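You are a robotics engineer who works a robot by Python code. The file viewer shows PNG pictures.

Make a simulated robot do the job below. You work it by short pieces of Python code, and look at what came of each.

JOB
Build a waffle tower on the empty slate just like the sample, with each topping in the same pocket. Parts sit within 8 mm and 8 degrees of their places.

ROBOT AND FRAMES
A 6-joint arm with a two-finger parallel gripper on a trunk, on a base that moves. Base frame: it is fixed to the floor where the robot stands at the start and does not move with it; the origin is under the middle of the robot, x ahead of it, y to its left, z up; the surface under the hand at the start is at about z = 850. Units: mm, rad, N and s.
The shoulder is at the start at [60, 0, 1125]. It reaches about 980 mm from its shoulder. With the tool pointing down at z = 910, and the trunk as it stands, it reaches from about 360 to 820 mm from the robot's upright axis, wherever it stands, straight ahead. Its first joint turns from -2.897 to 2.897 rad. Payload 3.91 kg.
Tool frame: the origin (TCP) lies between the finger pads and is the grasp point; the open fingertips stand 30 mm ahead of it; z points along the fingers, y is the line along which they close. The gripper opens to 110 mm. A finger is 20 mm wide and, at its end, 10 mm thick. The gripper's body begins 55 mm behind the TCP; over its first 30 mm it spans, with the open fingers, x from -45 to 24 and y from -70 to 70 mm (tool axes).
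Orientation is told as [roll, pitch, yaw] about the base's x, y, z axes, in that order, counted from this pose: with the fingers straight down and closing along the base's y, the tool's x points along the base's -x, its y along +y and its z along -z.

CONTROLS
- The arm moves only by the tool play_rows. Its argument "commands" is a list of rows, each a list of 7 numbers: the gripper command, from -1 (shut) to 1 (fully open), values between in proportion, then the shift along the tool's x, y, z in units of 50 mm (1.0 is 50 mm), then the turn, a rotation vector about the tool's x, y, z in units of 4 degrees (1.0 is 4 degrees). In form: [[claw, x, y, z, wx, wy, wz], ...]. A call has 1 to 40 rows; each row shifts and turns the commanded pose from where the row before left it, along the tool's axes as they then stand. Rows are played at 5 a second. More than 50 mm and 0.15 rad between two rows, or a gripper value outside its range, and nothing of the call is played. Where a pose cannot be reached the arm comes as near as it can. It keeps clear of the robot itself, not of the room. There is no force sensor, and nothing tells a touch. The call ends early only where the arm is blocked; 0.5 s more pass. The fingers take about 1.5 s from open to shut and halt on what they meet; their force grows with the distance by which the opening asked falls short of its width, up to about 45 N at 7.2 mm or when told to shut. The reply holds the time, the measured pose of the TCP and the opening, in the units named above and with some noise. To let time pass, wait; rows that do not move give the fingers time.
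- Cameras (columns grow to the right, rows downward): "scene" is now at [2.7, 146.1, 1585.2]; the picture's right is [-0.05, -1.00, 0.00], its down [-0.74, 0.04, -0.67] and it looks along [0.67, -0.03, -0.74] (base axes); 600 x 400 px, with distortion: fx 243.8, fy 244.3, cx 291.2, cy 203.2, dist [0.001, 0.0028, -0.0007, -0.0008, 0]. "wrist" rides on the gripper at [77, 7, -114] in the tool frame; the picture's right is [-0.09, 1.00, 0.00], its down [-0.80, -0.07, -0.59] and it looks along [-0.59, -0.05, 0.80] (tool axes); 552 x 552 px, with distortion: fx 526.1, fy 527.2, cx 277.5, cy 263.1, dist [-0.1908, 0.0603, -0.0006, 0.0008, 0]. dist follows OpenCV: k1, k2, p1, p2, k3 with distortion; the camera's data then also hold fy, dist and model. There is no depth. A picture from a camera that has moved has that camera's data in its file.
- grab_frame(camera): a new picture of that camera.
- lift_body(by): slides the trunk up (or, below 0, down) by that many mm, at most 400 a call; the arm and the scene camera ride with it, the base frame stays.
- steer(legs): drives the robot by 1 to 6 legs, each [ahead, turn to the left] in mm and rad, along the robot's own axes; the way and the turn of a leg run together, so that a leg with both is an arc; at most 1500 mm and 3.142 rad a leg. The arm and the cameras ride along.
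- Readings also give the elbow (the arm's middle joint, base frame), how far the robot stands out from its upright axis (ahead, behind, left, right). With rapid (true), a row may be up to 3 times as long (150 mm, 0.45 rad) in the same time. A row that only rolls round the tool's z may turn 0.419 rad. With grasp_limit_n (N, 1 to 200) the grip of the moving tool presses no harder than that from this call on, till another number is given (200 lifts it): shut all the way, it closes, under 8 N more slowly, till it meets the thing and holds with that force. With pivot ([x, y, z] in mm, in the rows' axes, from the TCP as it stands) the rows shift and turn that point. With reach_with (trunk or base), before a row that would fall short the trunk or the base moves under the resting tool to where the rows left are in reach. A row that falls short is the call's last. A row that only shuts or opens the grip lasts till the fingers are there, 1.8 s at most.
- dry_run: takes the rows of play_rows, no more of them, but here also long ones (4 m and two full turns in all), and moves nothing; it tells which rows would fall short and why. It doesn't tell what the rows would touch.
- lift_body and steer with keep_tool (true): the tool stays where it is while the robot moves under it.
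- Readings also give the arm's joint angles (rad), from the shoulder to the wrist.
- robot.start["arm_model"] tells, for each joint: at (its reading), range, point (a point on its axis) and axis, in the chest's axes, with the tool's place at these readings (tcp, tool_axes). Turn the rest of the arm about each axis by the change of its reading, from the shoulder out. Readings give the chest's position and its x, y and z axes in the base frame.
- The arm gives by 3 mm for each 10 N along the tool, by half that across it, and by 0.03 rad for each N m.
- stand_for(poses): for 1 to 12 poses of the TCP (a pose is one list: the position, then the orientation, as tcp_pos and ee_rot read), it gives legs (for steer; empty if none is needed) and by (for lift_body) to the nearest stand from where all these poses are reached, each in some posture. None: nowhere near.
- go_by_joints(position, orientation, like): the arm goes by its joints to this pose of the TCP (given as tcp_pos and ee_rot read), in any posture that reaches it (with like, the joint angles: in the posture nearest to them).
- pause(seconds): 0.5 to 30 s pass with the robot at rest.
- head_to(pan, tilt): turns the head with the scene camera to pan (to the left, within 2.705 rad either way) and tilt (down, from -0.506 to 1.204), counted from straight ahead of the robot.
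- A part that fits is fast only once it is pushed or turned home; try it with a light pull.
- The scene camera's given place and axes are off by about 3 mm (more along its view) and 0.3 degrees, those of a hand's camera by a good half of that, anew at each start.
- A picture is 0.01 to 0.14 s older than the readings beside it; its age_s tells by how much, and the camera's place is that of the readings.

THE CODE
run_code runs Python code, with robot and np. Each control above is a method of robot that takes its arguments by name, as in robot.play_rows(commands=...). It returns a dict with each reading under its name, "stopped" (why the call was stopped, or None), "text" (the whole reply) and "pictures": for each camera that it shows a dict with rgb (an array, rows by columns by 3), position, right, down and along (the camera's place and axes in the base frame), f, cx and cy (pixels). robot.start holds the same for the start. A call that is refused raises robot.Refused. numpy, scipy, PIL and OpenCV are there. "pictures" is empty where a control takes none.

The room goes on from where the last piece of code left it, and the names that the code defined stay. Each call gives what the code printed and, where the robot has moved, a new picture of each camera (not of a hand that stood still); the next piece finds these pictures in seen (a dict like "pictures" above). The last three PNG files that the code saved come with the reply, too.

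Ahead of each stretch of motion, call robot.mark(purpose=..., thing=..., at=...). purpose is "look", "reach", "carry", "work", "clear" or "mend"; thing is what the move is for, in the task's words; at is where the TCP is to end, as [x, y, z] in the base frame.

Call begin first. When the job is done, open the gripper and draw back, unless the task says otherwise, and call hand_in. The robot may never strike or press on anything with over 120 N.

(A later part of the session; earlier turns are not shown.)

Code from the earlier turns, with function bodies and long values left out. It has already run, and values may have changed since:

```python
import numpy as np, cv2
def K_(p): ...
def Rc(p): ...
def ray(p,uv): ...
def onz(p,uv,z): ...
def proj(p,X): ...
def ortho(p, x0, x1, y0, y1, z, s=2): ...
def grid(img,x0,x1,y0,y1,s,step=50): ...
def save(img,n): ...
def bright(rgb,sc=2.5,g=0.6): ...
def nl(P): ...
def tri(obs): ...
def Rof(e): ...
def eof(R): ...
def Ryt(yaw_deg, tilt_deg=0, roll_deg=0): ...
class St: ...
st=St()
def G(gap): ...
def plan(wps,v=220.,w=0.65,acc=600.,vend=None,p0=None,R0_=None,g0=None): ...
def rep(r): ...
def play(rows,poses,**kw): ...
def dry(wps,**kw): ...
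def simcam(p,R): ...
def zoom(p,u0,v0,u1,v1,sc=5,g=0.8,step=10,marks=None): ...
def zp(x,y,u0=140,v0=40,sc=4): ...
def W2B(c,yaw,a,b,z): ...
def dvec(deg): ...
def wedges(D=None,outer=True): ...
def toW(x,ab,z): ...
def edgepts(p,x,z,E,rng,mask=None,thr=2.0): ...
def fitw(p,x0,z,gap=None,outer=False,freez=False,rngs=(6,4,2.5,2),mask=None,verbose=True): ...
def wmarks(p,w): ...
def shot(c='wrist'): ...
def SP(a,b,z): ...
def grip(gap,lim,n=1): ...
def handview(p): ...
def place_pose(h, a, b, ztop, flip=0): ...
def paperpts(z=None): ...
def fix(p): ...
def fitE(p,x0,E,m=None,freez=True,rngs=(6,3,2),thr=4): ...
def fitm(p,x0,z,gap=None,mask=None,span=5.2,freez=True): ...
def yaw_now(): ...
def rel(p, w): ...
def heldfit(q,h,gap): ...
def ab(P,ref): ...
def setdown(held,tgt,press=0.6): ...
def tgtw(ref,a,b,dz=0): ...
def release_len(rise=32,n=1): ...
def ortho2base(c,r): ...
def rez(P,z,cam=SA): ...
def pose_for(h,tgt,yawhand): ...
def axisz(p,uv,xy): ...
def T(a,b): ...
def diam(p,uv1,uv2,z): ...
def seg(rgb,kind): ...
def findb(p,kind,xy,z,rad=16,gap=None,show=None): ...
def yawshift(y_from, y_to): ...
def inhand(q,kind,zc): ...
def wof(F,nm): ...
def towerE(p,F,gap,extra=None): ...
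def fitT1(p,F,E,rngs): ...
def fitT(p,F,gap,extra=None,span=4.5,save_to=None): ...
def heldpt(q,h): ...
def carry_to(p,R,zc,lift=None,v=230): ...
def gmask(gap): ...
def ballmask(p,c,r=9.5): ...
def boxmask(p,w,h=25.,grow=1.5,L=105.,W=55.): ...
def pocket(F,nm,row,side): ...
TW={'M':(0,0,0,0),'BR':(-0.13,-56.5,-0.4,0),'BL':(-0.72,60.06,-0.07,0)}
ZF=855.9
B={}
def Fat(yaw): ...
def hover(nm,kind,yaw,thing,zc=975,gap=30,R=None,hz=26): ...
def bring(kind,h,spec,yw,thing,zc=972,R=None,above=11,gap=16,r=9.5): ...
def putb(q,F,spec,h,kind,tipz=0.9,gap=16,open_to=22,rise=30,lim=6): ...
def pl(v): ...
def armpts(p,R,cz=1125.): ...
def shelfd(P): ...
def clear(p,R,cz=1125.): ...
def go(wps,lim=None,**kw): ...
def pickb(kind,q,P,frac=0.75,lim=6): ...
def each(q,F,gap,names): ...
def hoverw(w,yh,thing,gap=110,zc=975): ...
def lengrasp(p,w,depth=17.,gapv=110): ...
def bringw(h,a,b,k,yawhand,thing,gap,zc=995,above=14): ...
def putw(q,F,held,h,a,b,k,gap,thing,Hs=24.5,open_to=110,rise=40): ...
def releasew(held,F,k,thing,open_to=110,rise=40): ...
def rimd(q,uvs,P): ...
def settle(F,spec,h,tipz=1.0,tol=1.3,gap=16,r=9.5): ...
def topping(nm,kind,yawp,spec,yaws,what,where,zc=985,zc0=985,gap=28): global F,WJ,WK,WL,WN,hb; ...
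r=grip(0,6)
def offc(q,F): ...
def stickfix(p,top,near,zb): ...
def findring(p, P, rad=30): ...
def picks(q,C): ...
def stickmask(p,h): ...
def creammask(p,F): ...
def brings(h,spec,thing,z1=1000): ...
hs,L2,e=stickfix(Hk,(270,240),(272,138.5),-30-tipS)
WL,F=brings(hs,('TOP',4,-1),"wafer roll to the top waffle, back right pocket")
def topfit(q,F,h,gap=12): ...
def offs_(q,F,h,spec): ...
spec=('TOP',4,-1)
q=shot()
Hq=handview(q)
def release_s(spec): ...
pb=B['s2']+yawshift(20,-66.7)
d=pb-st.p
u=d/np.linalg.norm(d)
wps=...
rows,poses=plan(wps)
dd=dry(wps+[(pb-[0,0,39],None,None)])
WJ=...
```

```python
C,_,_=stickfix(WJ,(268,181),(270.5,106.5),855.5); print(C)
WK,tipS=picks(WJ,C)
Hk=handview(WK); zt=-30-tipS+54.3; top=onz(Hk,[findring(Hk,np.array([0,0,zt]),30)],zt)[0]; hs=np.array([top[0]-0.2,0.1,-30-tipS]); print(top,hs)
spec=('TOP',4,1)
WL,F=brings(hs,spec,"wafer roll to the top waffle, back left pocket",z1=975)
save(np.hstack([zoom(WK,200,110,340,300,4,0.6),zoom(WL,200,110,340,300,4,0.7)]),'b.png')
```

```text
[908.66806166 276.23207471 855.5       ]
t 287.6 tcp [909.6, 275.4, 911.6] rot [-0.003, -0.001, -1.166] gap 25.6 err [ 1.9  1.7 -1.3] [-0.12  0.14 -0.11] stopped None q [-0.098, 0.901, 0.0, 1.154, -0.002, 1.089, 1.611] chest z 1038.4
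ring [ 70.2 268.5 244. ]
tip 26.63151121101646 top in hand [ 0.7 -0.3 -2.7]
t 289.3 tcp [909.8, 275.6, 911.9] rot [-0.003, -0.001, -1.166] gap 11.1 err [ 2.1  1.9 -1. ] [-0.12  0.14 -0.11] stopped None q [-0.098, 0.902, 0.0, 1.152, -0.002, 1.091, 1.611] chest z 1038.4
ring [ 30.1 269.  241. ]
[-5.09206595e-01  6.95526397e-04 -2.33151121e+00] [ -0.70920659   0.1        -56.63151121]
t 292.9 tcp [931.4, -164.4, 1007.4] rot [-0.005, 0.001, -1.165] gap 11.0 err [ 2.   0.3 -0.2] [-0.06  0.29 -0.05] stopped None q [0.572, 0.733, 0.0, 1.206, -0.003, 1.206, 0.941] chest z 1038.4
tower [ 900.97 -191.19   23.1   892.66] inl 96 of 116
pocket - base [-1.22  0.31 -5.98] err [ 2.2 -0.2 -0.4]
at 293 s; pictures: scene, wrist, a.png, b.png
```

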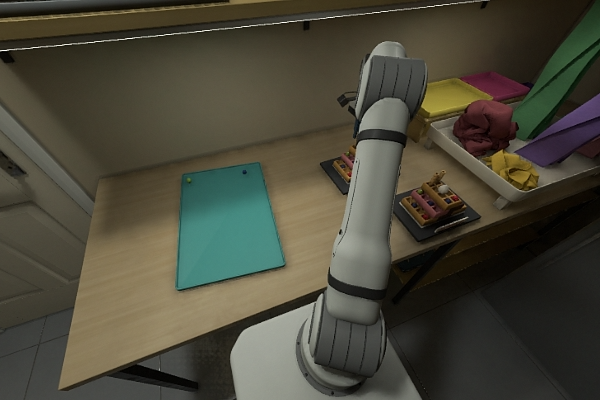

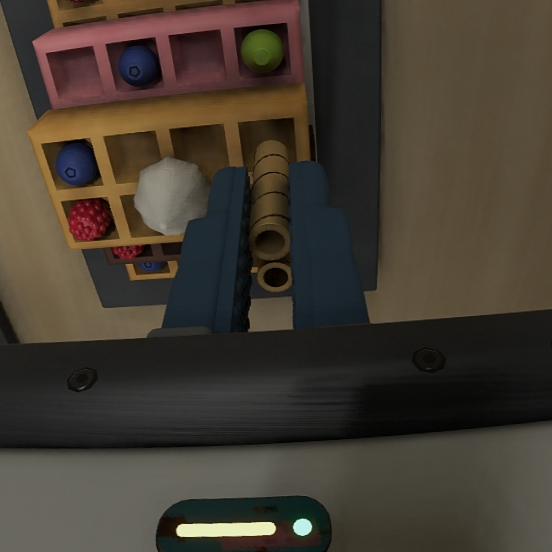

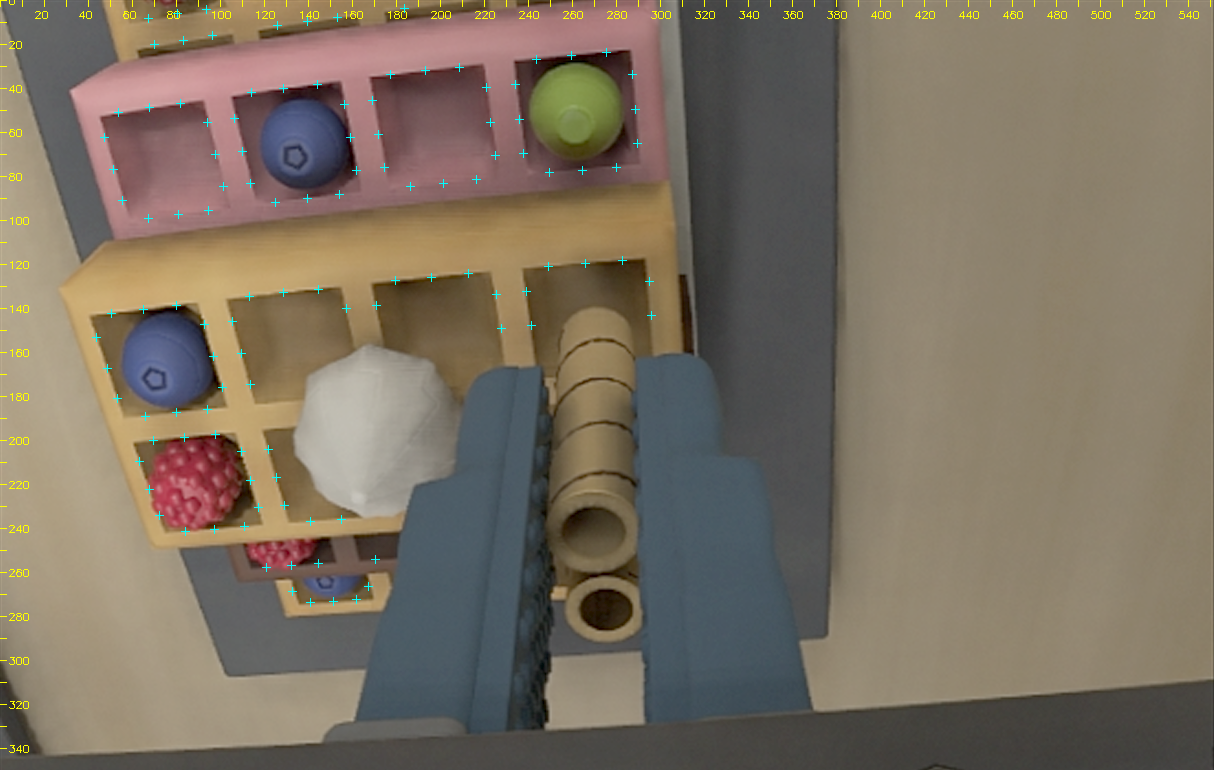

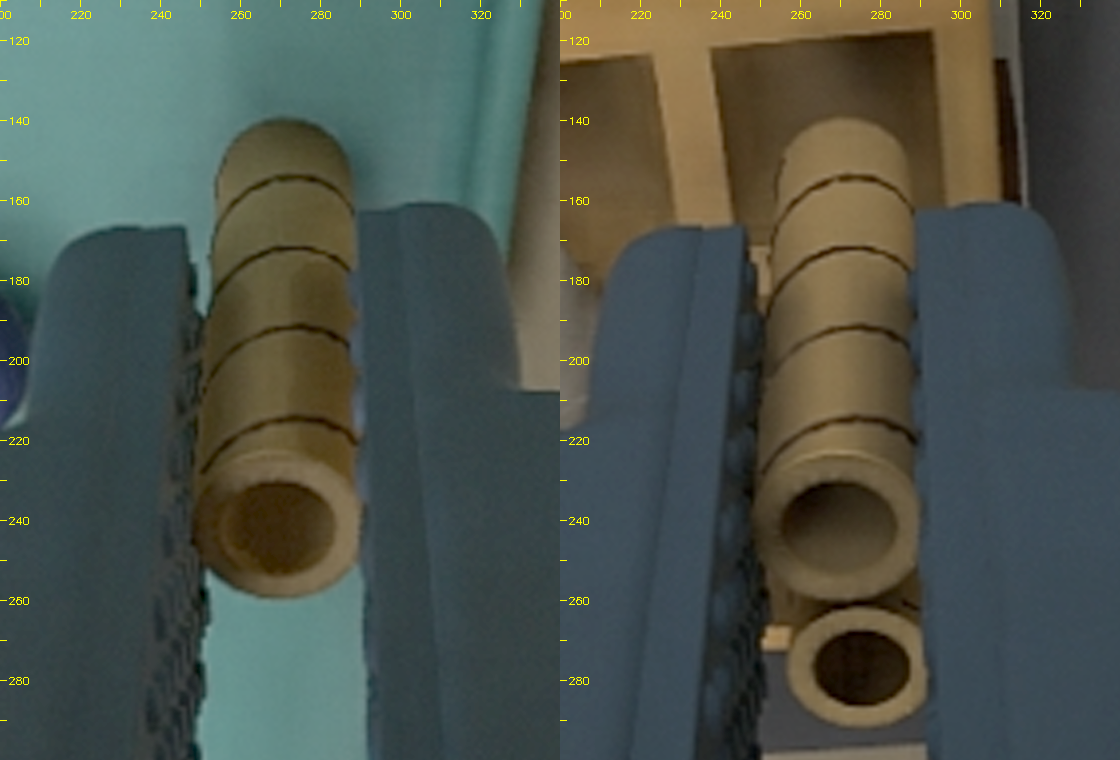

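```python
hs,L2,e=stickfix(handview(WL),(270,241.3),(271.5,139),-30-tipS); print(hs,L2)
d=offs_(WL,F,hs,spec); print(d.round(2)); d[2]-=10.0
go([(st.p+[d[0],d[1],0.3*d[2]],None,None,2),(st.p+d,None,None)],v=30)
q=shot(); d=offs_(q,F,hs,spec); print('rim centre - base',d.round(2),'err',(q['tcp']-st.p).round(1))
if np.linalg.norm(d[:2])<1.5 and d[2]>8.0:
    WN=release_s(spec)
else:
    save(zoom(q,180,90,360,290,5,0.7),'b.png')
```

```text
[-4.76891118e-01  2.87504633e-02 -5.66315112e+01] 54.390269151498714
fitm [ 900.26 -190.52   23.19  944.31] inl 50 of 50 med 0.1
[-1.49  0.35 -6.33]
t 294.0 tcp [930.3, -165.3, 990.6] rot [-0.003, -0.001, -1.165] gap 11.0 err [ 2.4 -1.  -0.7] [-0.12  0.14 -0.05] stopped None q [0.571, 0.74, 0.0, 1.236, -0.003, 1.168, 0.944] chest z 1038.5
fitm [ 899.56 -190.15   23.02  944.46] inl 43 of 44 med 0.14
rim centre - base [-0.02 -0.79  9.21] err [1.6 0.9 0.6]
t 294.7 tcp [930.2, -165.3, 989.2] rot [-0.003, -0.001, -1.165] gap 23.2 err [ 2.3 -1.  -2.1] [-0.12  0.14 -0.05] stopped None q [0.571, 0.742, 0.0, 1.237, -0.003, 1.164, 0.944] chest z 1038.4
t 296.1 tcp [929.7, -164.4, 1036.0] rot [-0.003, -0.001, -1.165] gap 23.2 err [ 1.8 -0.1 -0.3] [-0.12  0.14 -0.05] stopped None q [0.571, 0.707, 0.0, 1.175, -0.003, 1.262, 0.944] chest z 1038.4
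fitm [ 900.59 -189.84   23.15  944.18] inl 67 of 69 med 0.11
ring [ 78.  270.5 169. ]
top off the pocket axis [[0.4 0.6]]
at 296 s; pictures: scene, wrist, b.png
```

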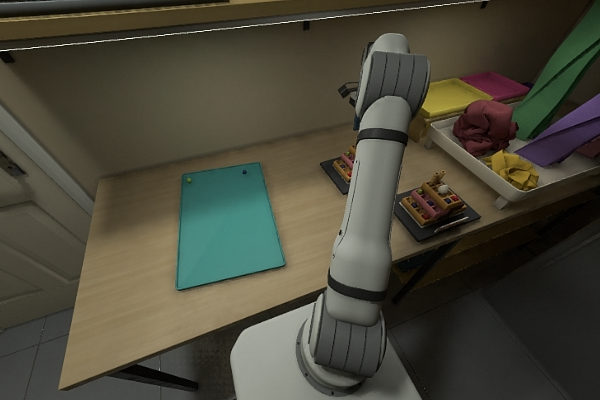

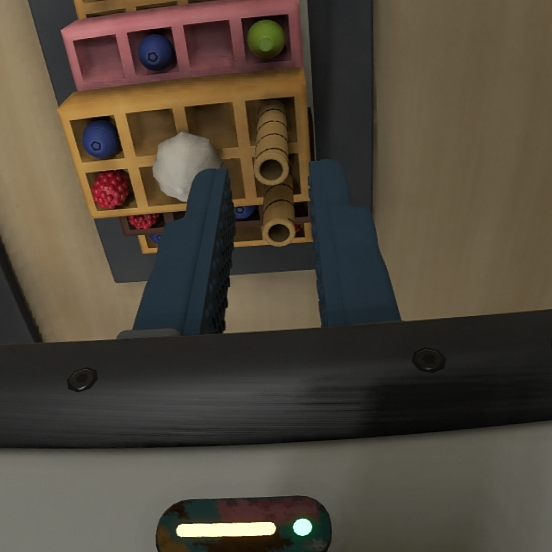

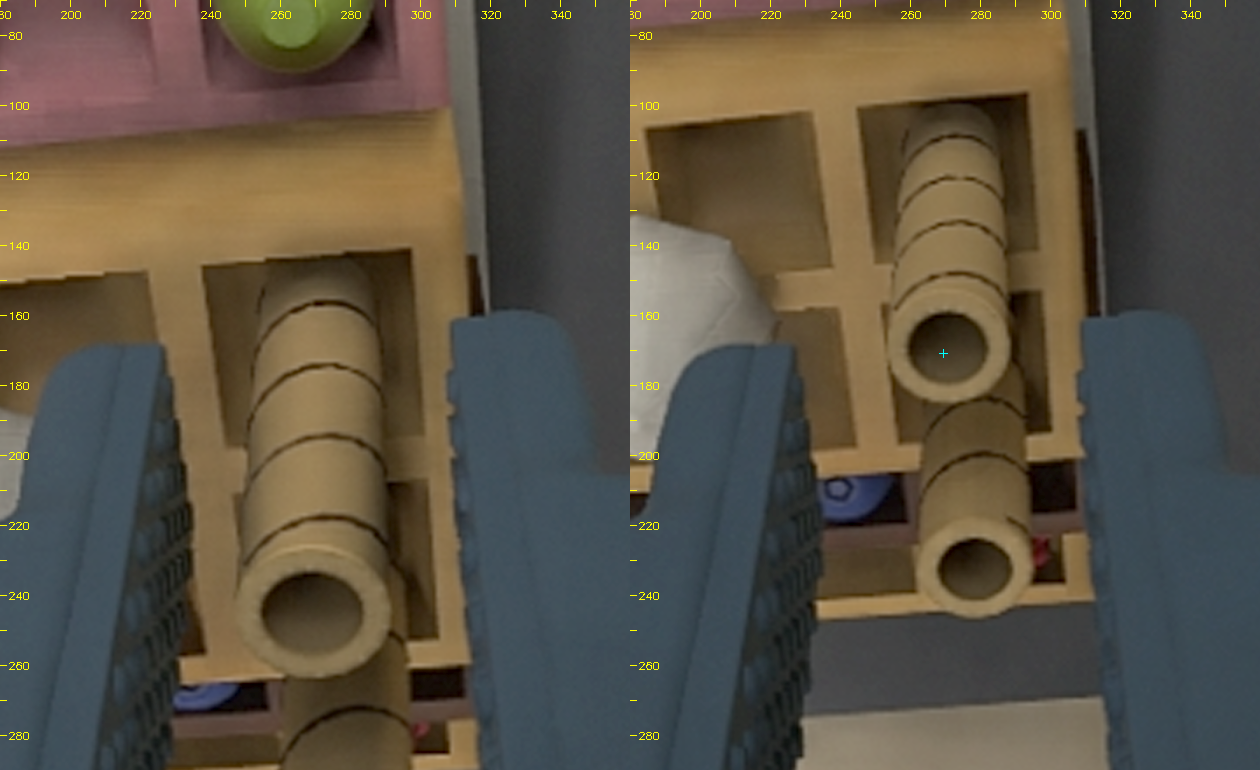

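```python
print(st.p, st.R)
wps=[(st.p+np.array([-25,-5,15]),None,None,20),((835,-222,1075),Ryt(26,-4),110)]
try:
    print(dry(wps))
except Exception as e:
    print('err',e)
```

```text
[ 927.91793746 -164.34143597 1036.30302996] [[-0.3955455   0.91844638  0.        ]
 [ 0.91844638  0.3955455   0.        ]
 [ 0.          0.         -1.        ]]
15 every row is in reach
{'stopped': None, 'text': 'every row is in reach', 'every row is in reach': '', 'pictures': {}}
at 296 s; pictures: scene, wrist
```

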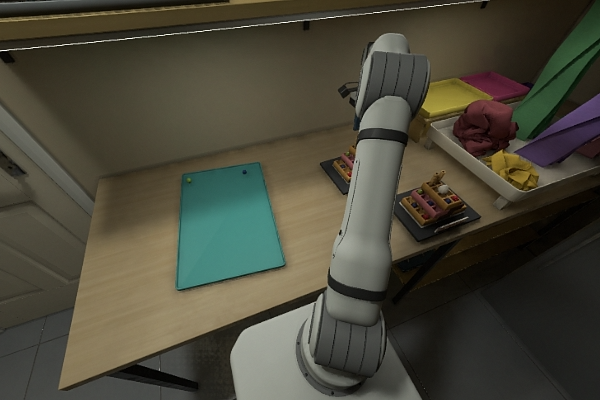

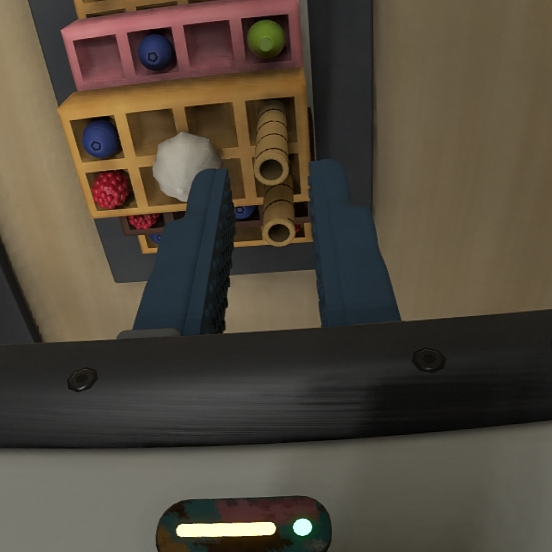

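```python
import datetime; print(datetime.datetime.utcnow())
tgt=np.array([885.,-110.,1070.])
robot.mark(purpose="clear", thing="waffle tower", at=tgt.tolist())
wps=[(st.p+np.array([-8,8,14]),None,None,15),(tgt,None,110)]
print(dry(wps)['text'])
r=go(wps,lim=200)
print(r['text'] if isinstance(r,dict) else r)
q=shot('wrist'); qfinal=q
save(zoom(q,100,0,452,352,3,0.8),'a.png')
```

```text
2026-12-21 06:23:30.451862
4 every row is in reach
every row is in reach
Traceback (most recent call last):
  File "code99", line 6, in <module>
    r=go(wps,lim=200)
  File "code53", line 8, in go
    if cm<66 or ce<125: raise RuntimeError(f'too near the shelf {cm} {ce}')
                        ^^^^^^^^^^^^^^^^^^^^^^^^^^^^^^^^^^^^^^^^^^^^^^^^^^^
RuntimeError: too near the shelf 63 217
at 296 s; pictures: scene, wrist
```

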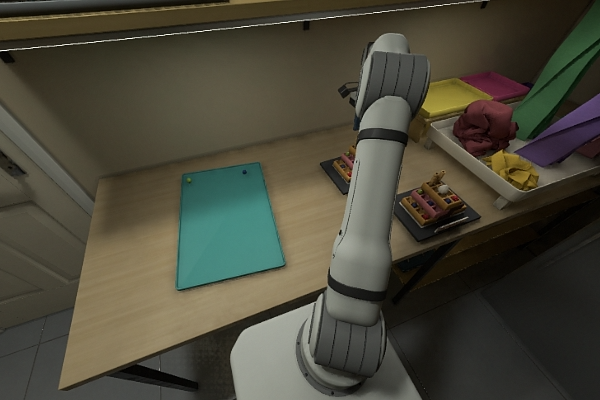

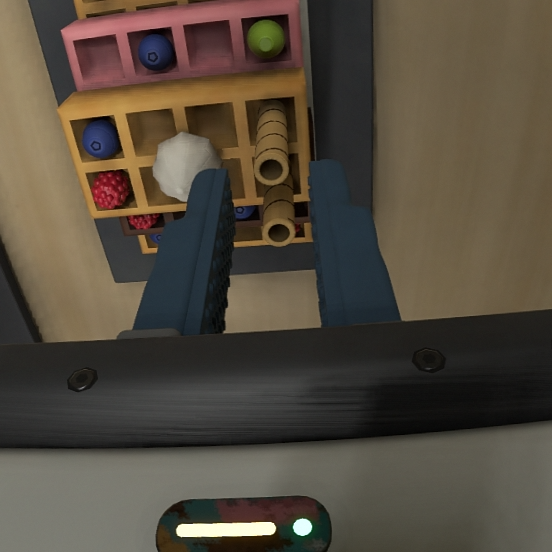

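```python
cz=st.r['chest position'][2]
print(clear(st.p,st.R,cz))
for tg in [(885,-110,1050),(880,-120,1050),(870,-125,1055),(860,-130,1055),(850,-130,1060),(880,-110,1045)]:
    wps=[(st.p+np.array([-8,8,6]),None,None,10),(np.array(tg,float),None,110)]
    rows,poses=plan(wps)
    c=[clear(p,R,cz) for p,R,g in poses]
    print(tg,len(rows),[x[0] for x in c],[round(float(g),1) for p,R,g in poses])
print(TW)
```

```text
(88, 160, 215)
(885, -110, 1050) 4 [85, 80, 76, 75] [-0.6, 0.3, 1.0, 1.0]
(880, -120, 1050) 4 [85, 80, 78, 78] [-0.6, 0.3, 1.0, 1.0]
(870, -125, 1055) 4 [85, 80, 78, 77] [-0.6, 0.4, 1.0, 1.0]
(860, -130, 1055) 4 [85, 81, 80, 81] [-0.6, 0.4, 1.0, 1.0]
(850, -130, 1060) 4 [84, 80, 79, 80] [-0.6, 0.4, 1.0, 1.0]
(880, -110, 1045) 4 [85, 81, 80, 79] [-0.6, 0.4, 1.0, 1.0]
{'M': (0, 0, 0, 0), 'BR': (-0.3, -56.8, -0.4, 0), 'BL': (-1.1, 60.3, 0.1, 0), 'PK': (-0.45, 28.5, 0.0, 1), 'CH': (2.3, -26.8, -0.2, 1), 'TOP': (-0.09090318401586284, 0.9955185166166889, 0.07033439257257612, 2)}
at 296 s; pictures: none, as the robot has not moved
```

```python
tgt=np.array([868.,-118.,1055.])
robot.mark(purpose="clear", thing="waffle tower", at=tgt.tolist())
wps=[(st.p+np.array([-8,8,6]),None,None,10),(tgt,None,110)]
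r=go(wps,lim=200)
print(r['text'] if isinstance(r,dict) else r)
q=shot('wrist'); qfinal=q
save(zoom(q,120,0,472,352,3,0.8),'a.png')
```

```text
t 297.4 tcp [869.9, -116.4, 1054.8] rot [-0.003, -0.001, -1.164] gap 100.3 err [ 1.9  1.6 -0.2] [-0.12  0.14  0.01] stopped None q [0.517, 0.511, 0.0, 1.456, -0.003, 1.176, 0.998] chest z 1038.4
t: 297.4
tcp_pos: [869.9, -116.4, 1054.8]
ee_rot: [-0.003, -0.001, -1.164]
finger_gap: 100.3
joint angles: [0.517, 0.511, 0.0, 1.456, -0.003, 1.176, 0.998]
elbow: [519.8, -56.7, 1367.9]
joints allow a turn about the tool's z of: [1.92, -4.014]
trunk travel left (down, up): [-460.0, 150.0]
robot x, y, heading: [241.3, -40.1, 0.349]
stands out: [634.0, 260.0, 263.0, 342.0]
chest position: [238.1, -39.4, 1038.4]
chest axes: [[0.9402, 0.3405, 0.0], [-0.3405, 0.9402, -0.0001], [0.0, 0.0001, 1.0]]
head pan, tilt: [-0.351, 0.869]
at 297 s; pictures: scene, wrist, a.png
```

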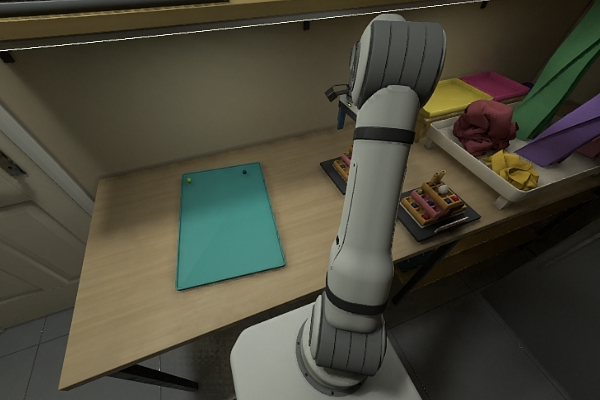

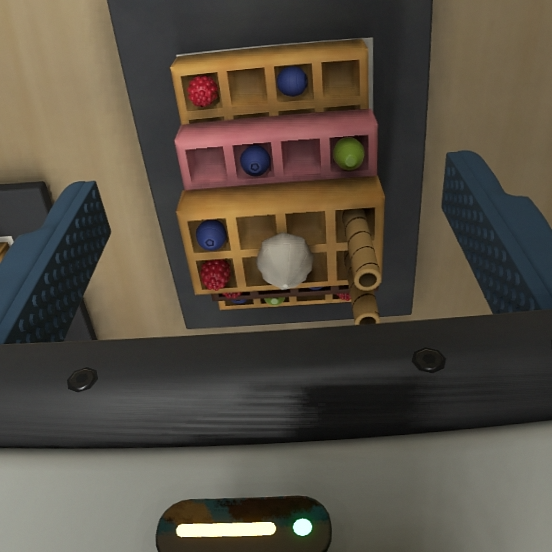

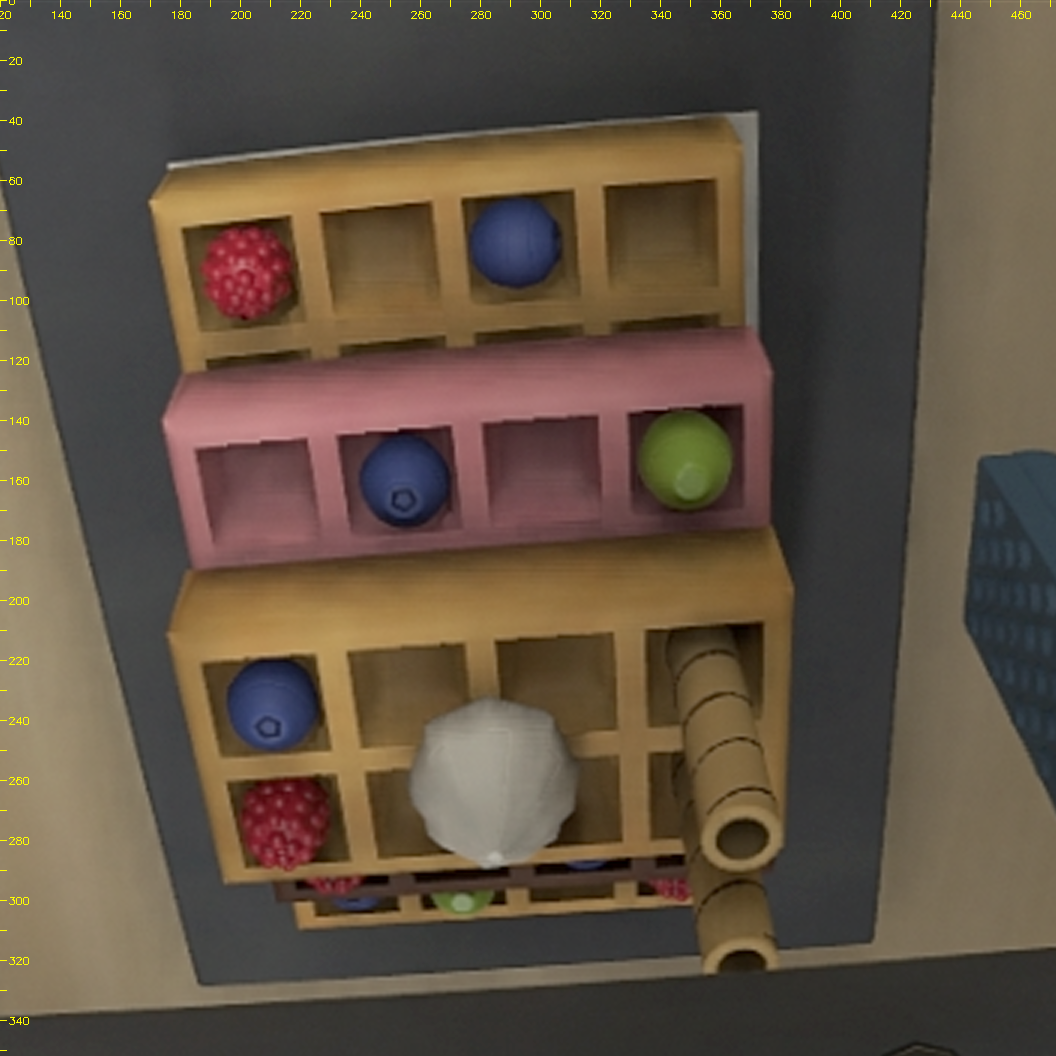

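```python
for n in ['DIM','ZF','BH','TIP','HG','ZT','ZP','spec','EH','FB','rimd']:
    print(n,globals()[n])
a=zoom(qfinal,262,50,322,110,12,0.6); b=zoom(qfinal,225,130,285,190,12,0.6)
save(np.hstack([a,b]),'a.png')
```

```text
DIM {'L': 105.0, 'W': 55.0, 'P': 25.0, 'Q': 19.95}
ZF 855.9
BH {'blue': 7.8, 'grape': 9.0, 'rasp': 8.8}
TIP {'blue': 6.6, 'grape': 7.3, 'rasp': 7.2}
HG {'position': array([-77.57888296,   9.0026873 , 111.88219703]), 'right': array([8.77736318e-02, 9.96140400e-01, 3.05367299e-04]), 'down': array([ 0.80091459, -0.07075383,  0.59458364]), 'along': array([ 0.5923104 , -0.05194419, -0.8040337 ]), 'f': 526.1, 'cx': 277.5, 'cy': 263.1, 'fy': 527.2, 'dist': array([-0.1908,  0.0603, -0.0006,  0.0008,  0.    ]), 'model': 'radial', 'age_s': 0.037, 'rgb': array([[[55, 55, 56],
        [55, 56, 56],
        [54, 56, 56],
        ...,
        [57, 58, 60],
        [55, 56, 58],
        [56, 57, 58]],

       [[55, 57, 56],
        [56, 58, 58],
        [55, 57, 56],
        ...,
        [57, 59, 60],
        [57, 58, 59],
        [57, 58, 59]],

       [[55, 58, 57],
        [55, 58, 56],
        [55, 57, 56],
        ...,
        [57, 58, 60],
        [56, 58, 59],
        [56, 57, 58]],

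       ...,

       [[72, 66, 53],
        [71, 65, 53],
        [70, 65, 52],
        ...,
        [68, 60, 51],
        [68, 60, 50],
        [70, 61, 51]],

       [[73, 66, 55],
        [71, 64, 52],
        [71, 65, 53],
        ...,
        [68, 59, 50],
        [69, 61, 52],
        [70, 61, 52]],

       [[73, 65, 54],
        [71, 65, 54],
        [71, 65, 54],
        ...,
        [67, 60, 50],
        [69, 60, 51],
        [69, 60, 51]]], shape=(552, 552, 3), dtype=uint8), 'Rt': array([[-9.19381440e-01, -3.93317925e-01, -7.94713754e-03],
       [-3.93291303e-01,  9.19426802e-01, -3.96954049e-03],
       [ 8.84802202e-03, -5.30775037e-04, -9.99941659e-01]]), 'tcp': array([ 906.14169543, -188.03064526,  911.79439399]), 'raw': array([ 833.2, -210.9, 1026.9]), 'gap': 54.9}
ZT 880.8
ZP 860.0
spec ('TOP', 4, 1)
EH [0.6 1.1]
FB [ 900.27363811 -191.21745333   23.56649117  892.54177359]
rimd <function rimd at 0x7f9670dd42c0>
at 297 s; pictures: a.png
```

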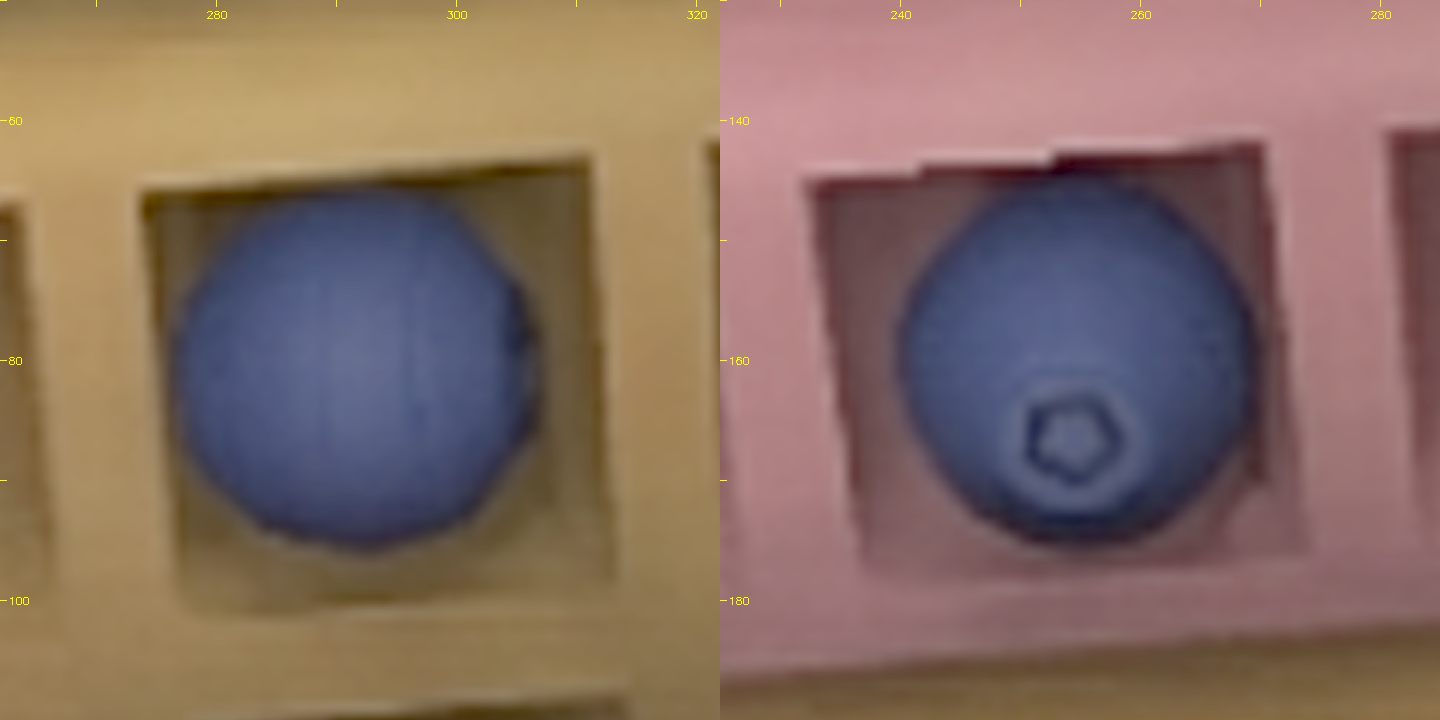

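```python
q=shot(); Fz=fitT(q,Fat(-66.7),110,span=0)
acc=[shot()['rgb'].astype(float) for _ in range(8)]
qa=dict(q); qa['rgb']=np.mean(acc,0).round().astype(np.uint8)
ims=[]
for c in [(292,81),(255,160),(348,153),(210,234),(202,90),(215,273)]:
    ims.append(zoom(qa,c[0]-22,c[1]-22,c[0]+22.01,c[1]+22.01,10,0.6,step=5))
save(np.vstack([np.hstack(ims[:3]),np.hstack(ims[3:])]),'a.png')
for sp in [('BL',3,1),('PK',2,1),('PK',4,1),('TOP',1,1),('BL',1,1),('TOP',1,-1)]:
    tp=pocket(Fz,*sp); print(sp,tp.round(1),proj(q,[tp,tp+[0,0,-4],tp+[0,0,4]]).round(1).tolist())
```

```text
tower [ 900.9  -191.97   23.02  890.95] inl 173 of 216
('BL', 3, 1) [ 882.9 -120.5  890.9] [[293.8, 82.8], [293.6, 80.5], [293.9, 85.0]]
('PK', 2, 1) [ 872.9 -159.3  916.9] [[252.8, 161.0], [253.1, 157.8], [252.4, 164.4]]
('PK', 4, 1) [ 919.  -139.7  916.9] [[348.3, 154.0], [347.4, 150.8], [349.1, 157.3]]
('TOP', 1, 1) [ 861.  -194.3  942.9] [[209.1, 235.5], [209.9, 231.3], [208.3, 239.9]]
('BL', 1, 1) [ 836.9 -140.1  890.9] [[201.3, 91.2], [202.2, 88.9], [200.3, 93.6]]
('TOP', 1, -1) [ 870.8 -217.3  942.9] [[216.6, 273.8], [217.3, 269.4], [215.8, 278.4]]
at 297 s; pictures: a.png
```

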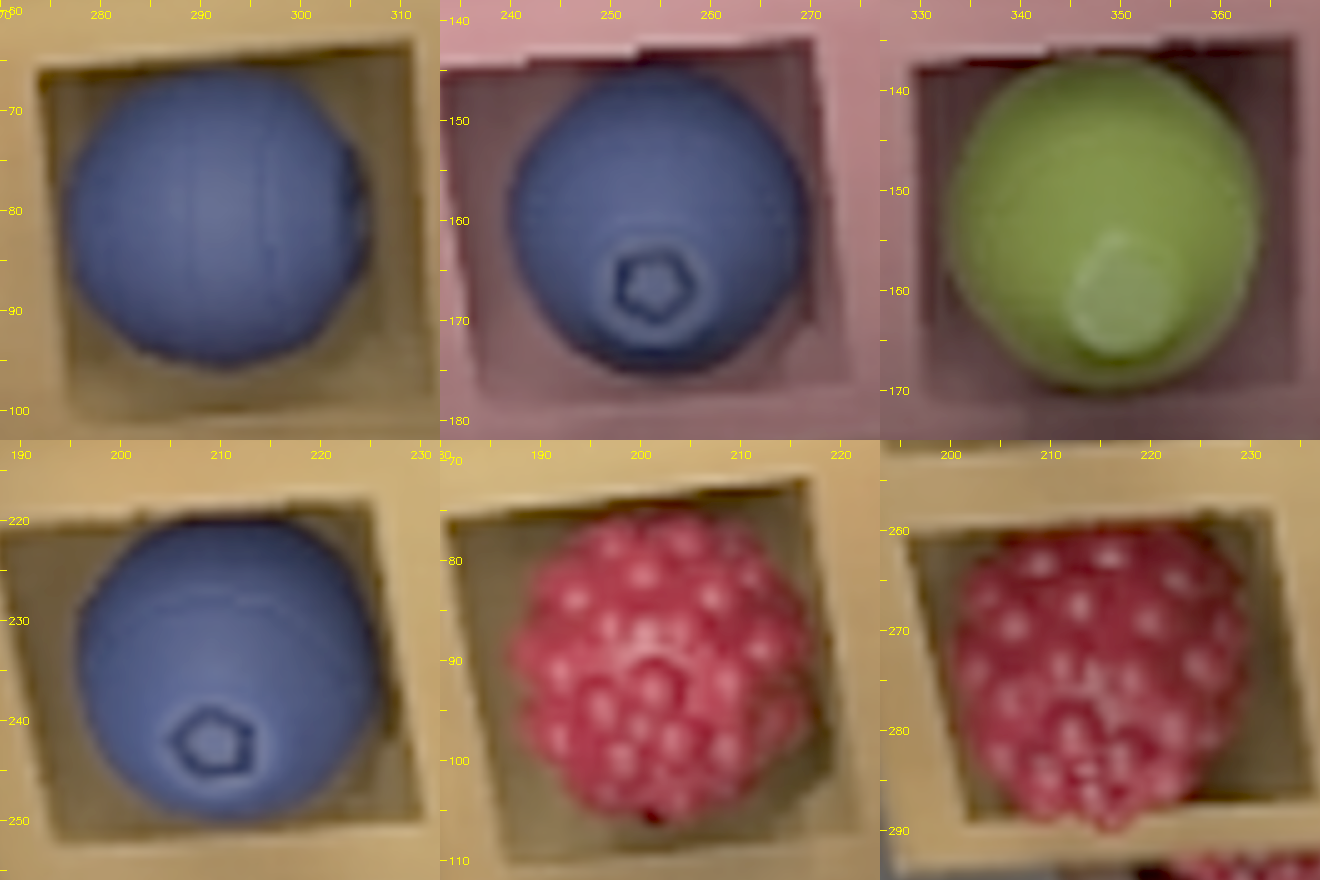

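```python
pics={k:v for k,v in globals().items() if isinstance(v,dict) and 'rgb' in v and 'tcp' in v}
tp=pocket(Fz,'BL',3,1)
sel=[]
for k,v in pics.items():
    try:
        u=proj(v,[tp])[0]
        d=np.linalg.norm(v['tcp']-tp)
        yaw=np.degrees(eof(v['Rt'])[2])
        if d<130 and 30<u[0]<520 and 20<u[1]<330: print(k,v['tcp'].round(1),round(yaw,1),v.get('gap'),u.round(0)); sel.append(k)
    except Exception as e: print(k,e)
```

```text
WG [ 906.1 -188.   911.8] 23.2 54.9 [507. 207.]
WI [ 893.6 -193.8  956.4] 23.1 94.7 [462. 179.]
WM [ 883.3 -122.4  923.7] -66.8 22.3 [272. 183.]
pf [ 877.2 -138.1  942.3] -66.5 109.7 [309. 116.]
WIc [ 893.6 -193.8  956.4] 23.1 94.7 [459. 179.]
WMc [ 883.3 -122.4  923.7] -66.8 22.3 [272. 183.]
q2 [ 884.9 -120.4  937.3] 23.1 12.7 [273. 164.]
at 297 s; pictures: none, as the robot has not moved
```

```python
ims=[]
for k in ['WM','pf','q2','q1','WB5','WJ2']:
    v=globals()[k]
    print(k,v.get('tcp'),v.get('gap'))
    u=proj(v,[tp])[0] if k in ['WM','pf','q2'] else np.array([272,180])
    ims.append(zoom(v,u[0]-55,u[1]-55,u[0]+55.01,u[1]+55.01,4,0.6))
ims=[i[:440,:440] for i in ims]
save(np.vstack([np.hstack(ims[:3]),np.hstack(ims[3:])]),'a.png')
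```

```text
WM [ 883.27751897 -122.43983417  923.6802812 ] 22.3
pf [ 877.24843082 -138.08206949  942.25331913] 109.7
q2 [ 884.87740735 -120.42656718  937.3286589 ] 12.7
q1 [ 881.86322102 -236.81927464  950.01264172] 23.3
WB5 [733.16038538 210.1867982  912.36236509] 26.6
WJ2 [671.93974057 151.56109462 908.53809097] 67.4
at 297 s; pictures: a.png
```

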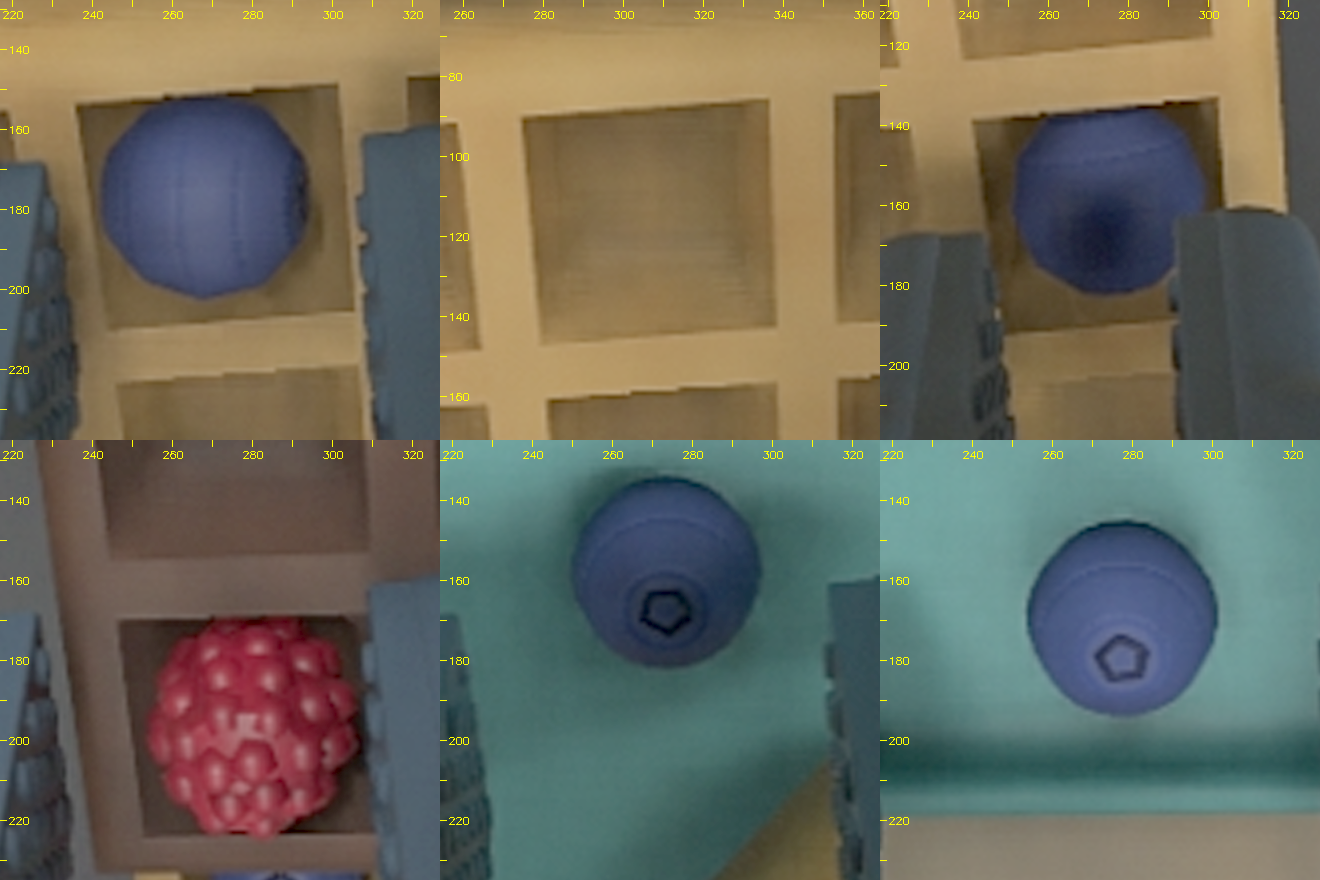

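```python
q=shot(); Fz=fitT(q,Fat(-66.7),110,span=0)
o=each(q,Fz,110,['BL','PK','TOP'])
for nm,w in o.items():
    d=np.array(w[:2])-Fz[:2]; print(nm,'long',round(float(d@dvec(Fz[2])[:2]),1),'lat',round(float(d@dvec(Fz[2]+90)[:2]),1),'yaw',np.round(w[2],2))
tgt=np.array([765.,-110.,1085.])
wps=[(tgt,None,110)]
print(dry(wps)['text'])
robot.mark(purpose="clear", thing="waffle tower", at=tgt.tolist())
r=go(wps,lim=200)
s_=shot('scene'); save(zoom(s_,300,110,500,260,5,0.7),'a.png')
```

```text
tower [ 900.9  -191.98   23.03  890.92] inl 174 of 216
fitm [ 876.38 -136.88   23.46  890.99] inl 56 of 59 med 0.08
fitm [ 889.67 -165.74   23.28  916.81] inl 44 of 47 med 0.08
fitm [ 900.34 -191.23   23.13  942.82] inl 73 of 84 med 0.15
BL long -1.0 lat 60.3 yaw 23.46
PK long -0.1 lat 28.5 yaw 23.28
TOP long -0.2 lat 0.9 yaw 23.13
5 every row is in reach
every row is in reach
t 298.8 tcp [765.9, -109.2, 1084.2] rot [-0.003, -0.001, -1.165] gap 109.7 err [ 0.9  0.8 -0.8] [-0.12  0.14 -0.05] stopped None q [0.538, 0.239, 0.0, 1.785, -0.003, 1.121, 0.976] chest z 1038.4
at 299 s; pictures: scene, wrist, a.png
```

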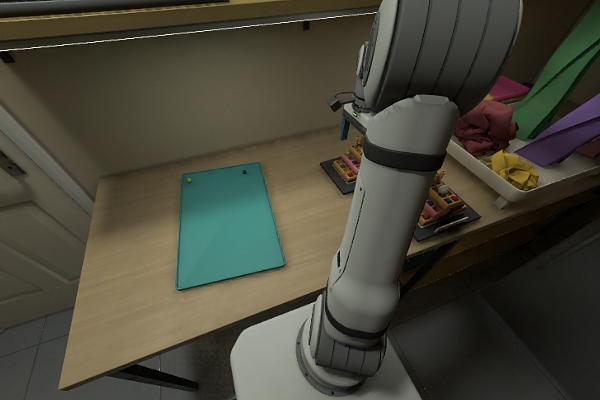

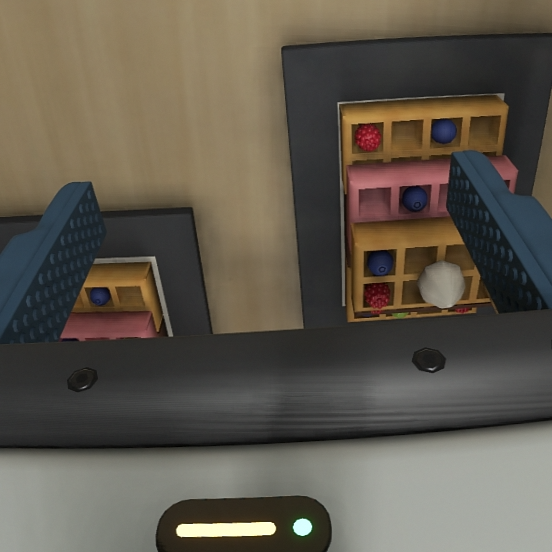

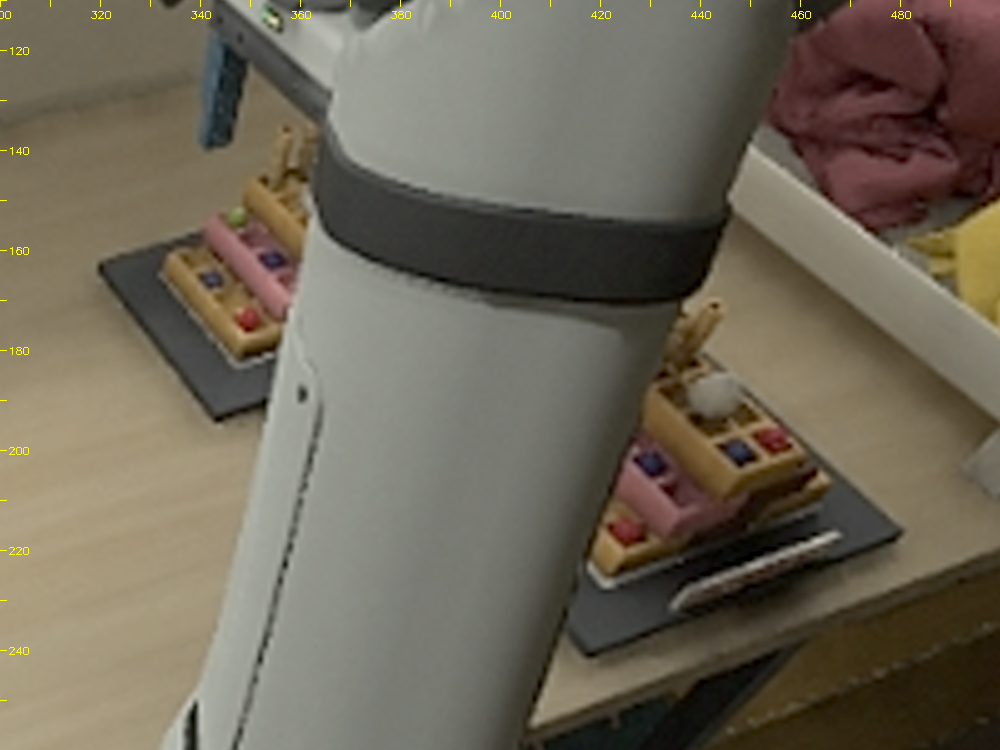

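Request:
hand_in()

```text
Handed in.
```

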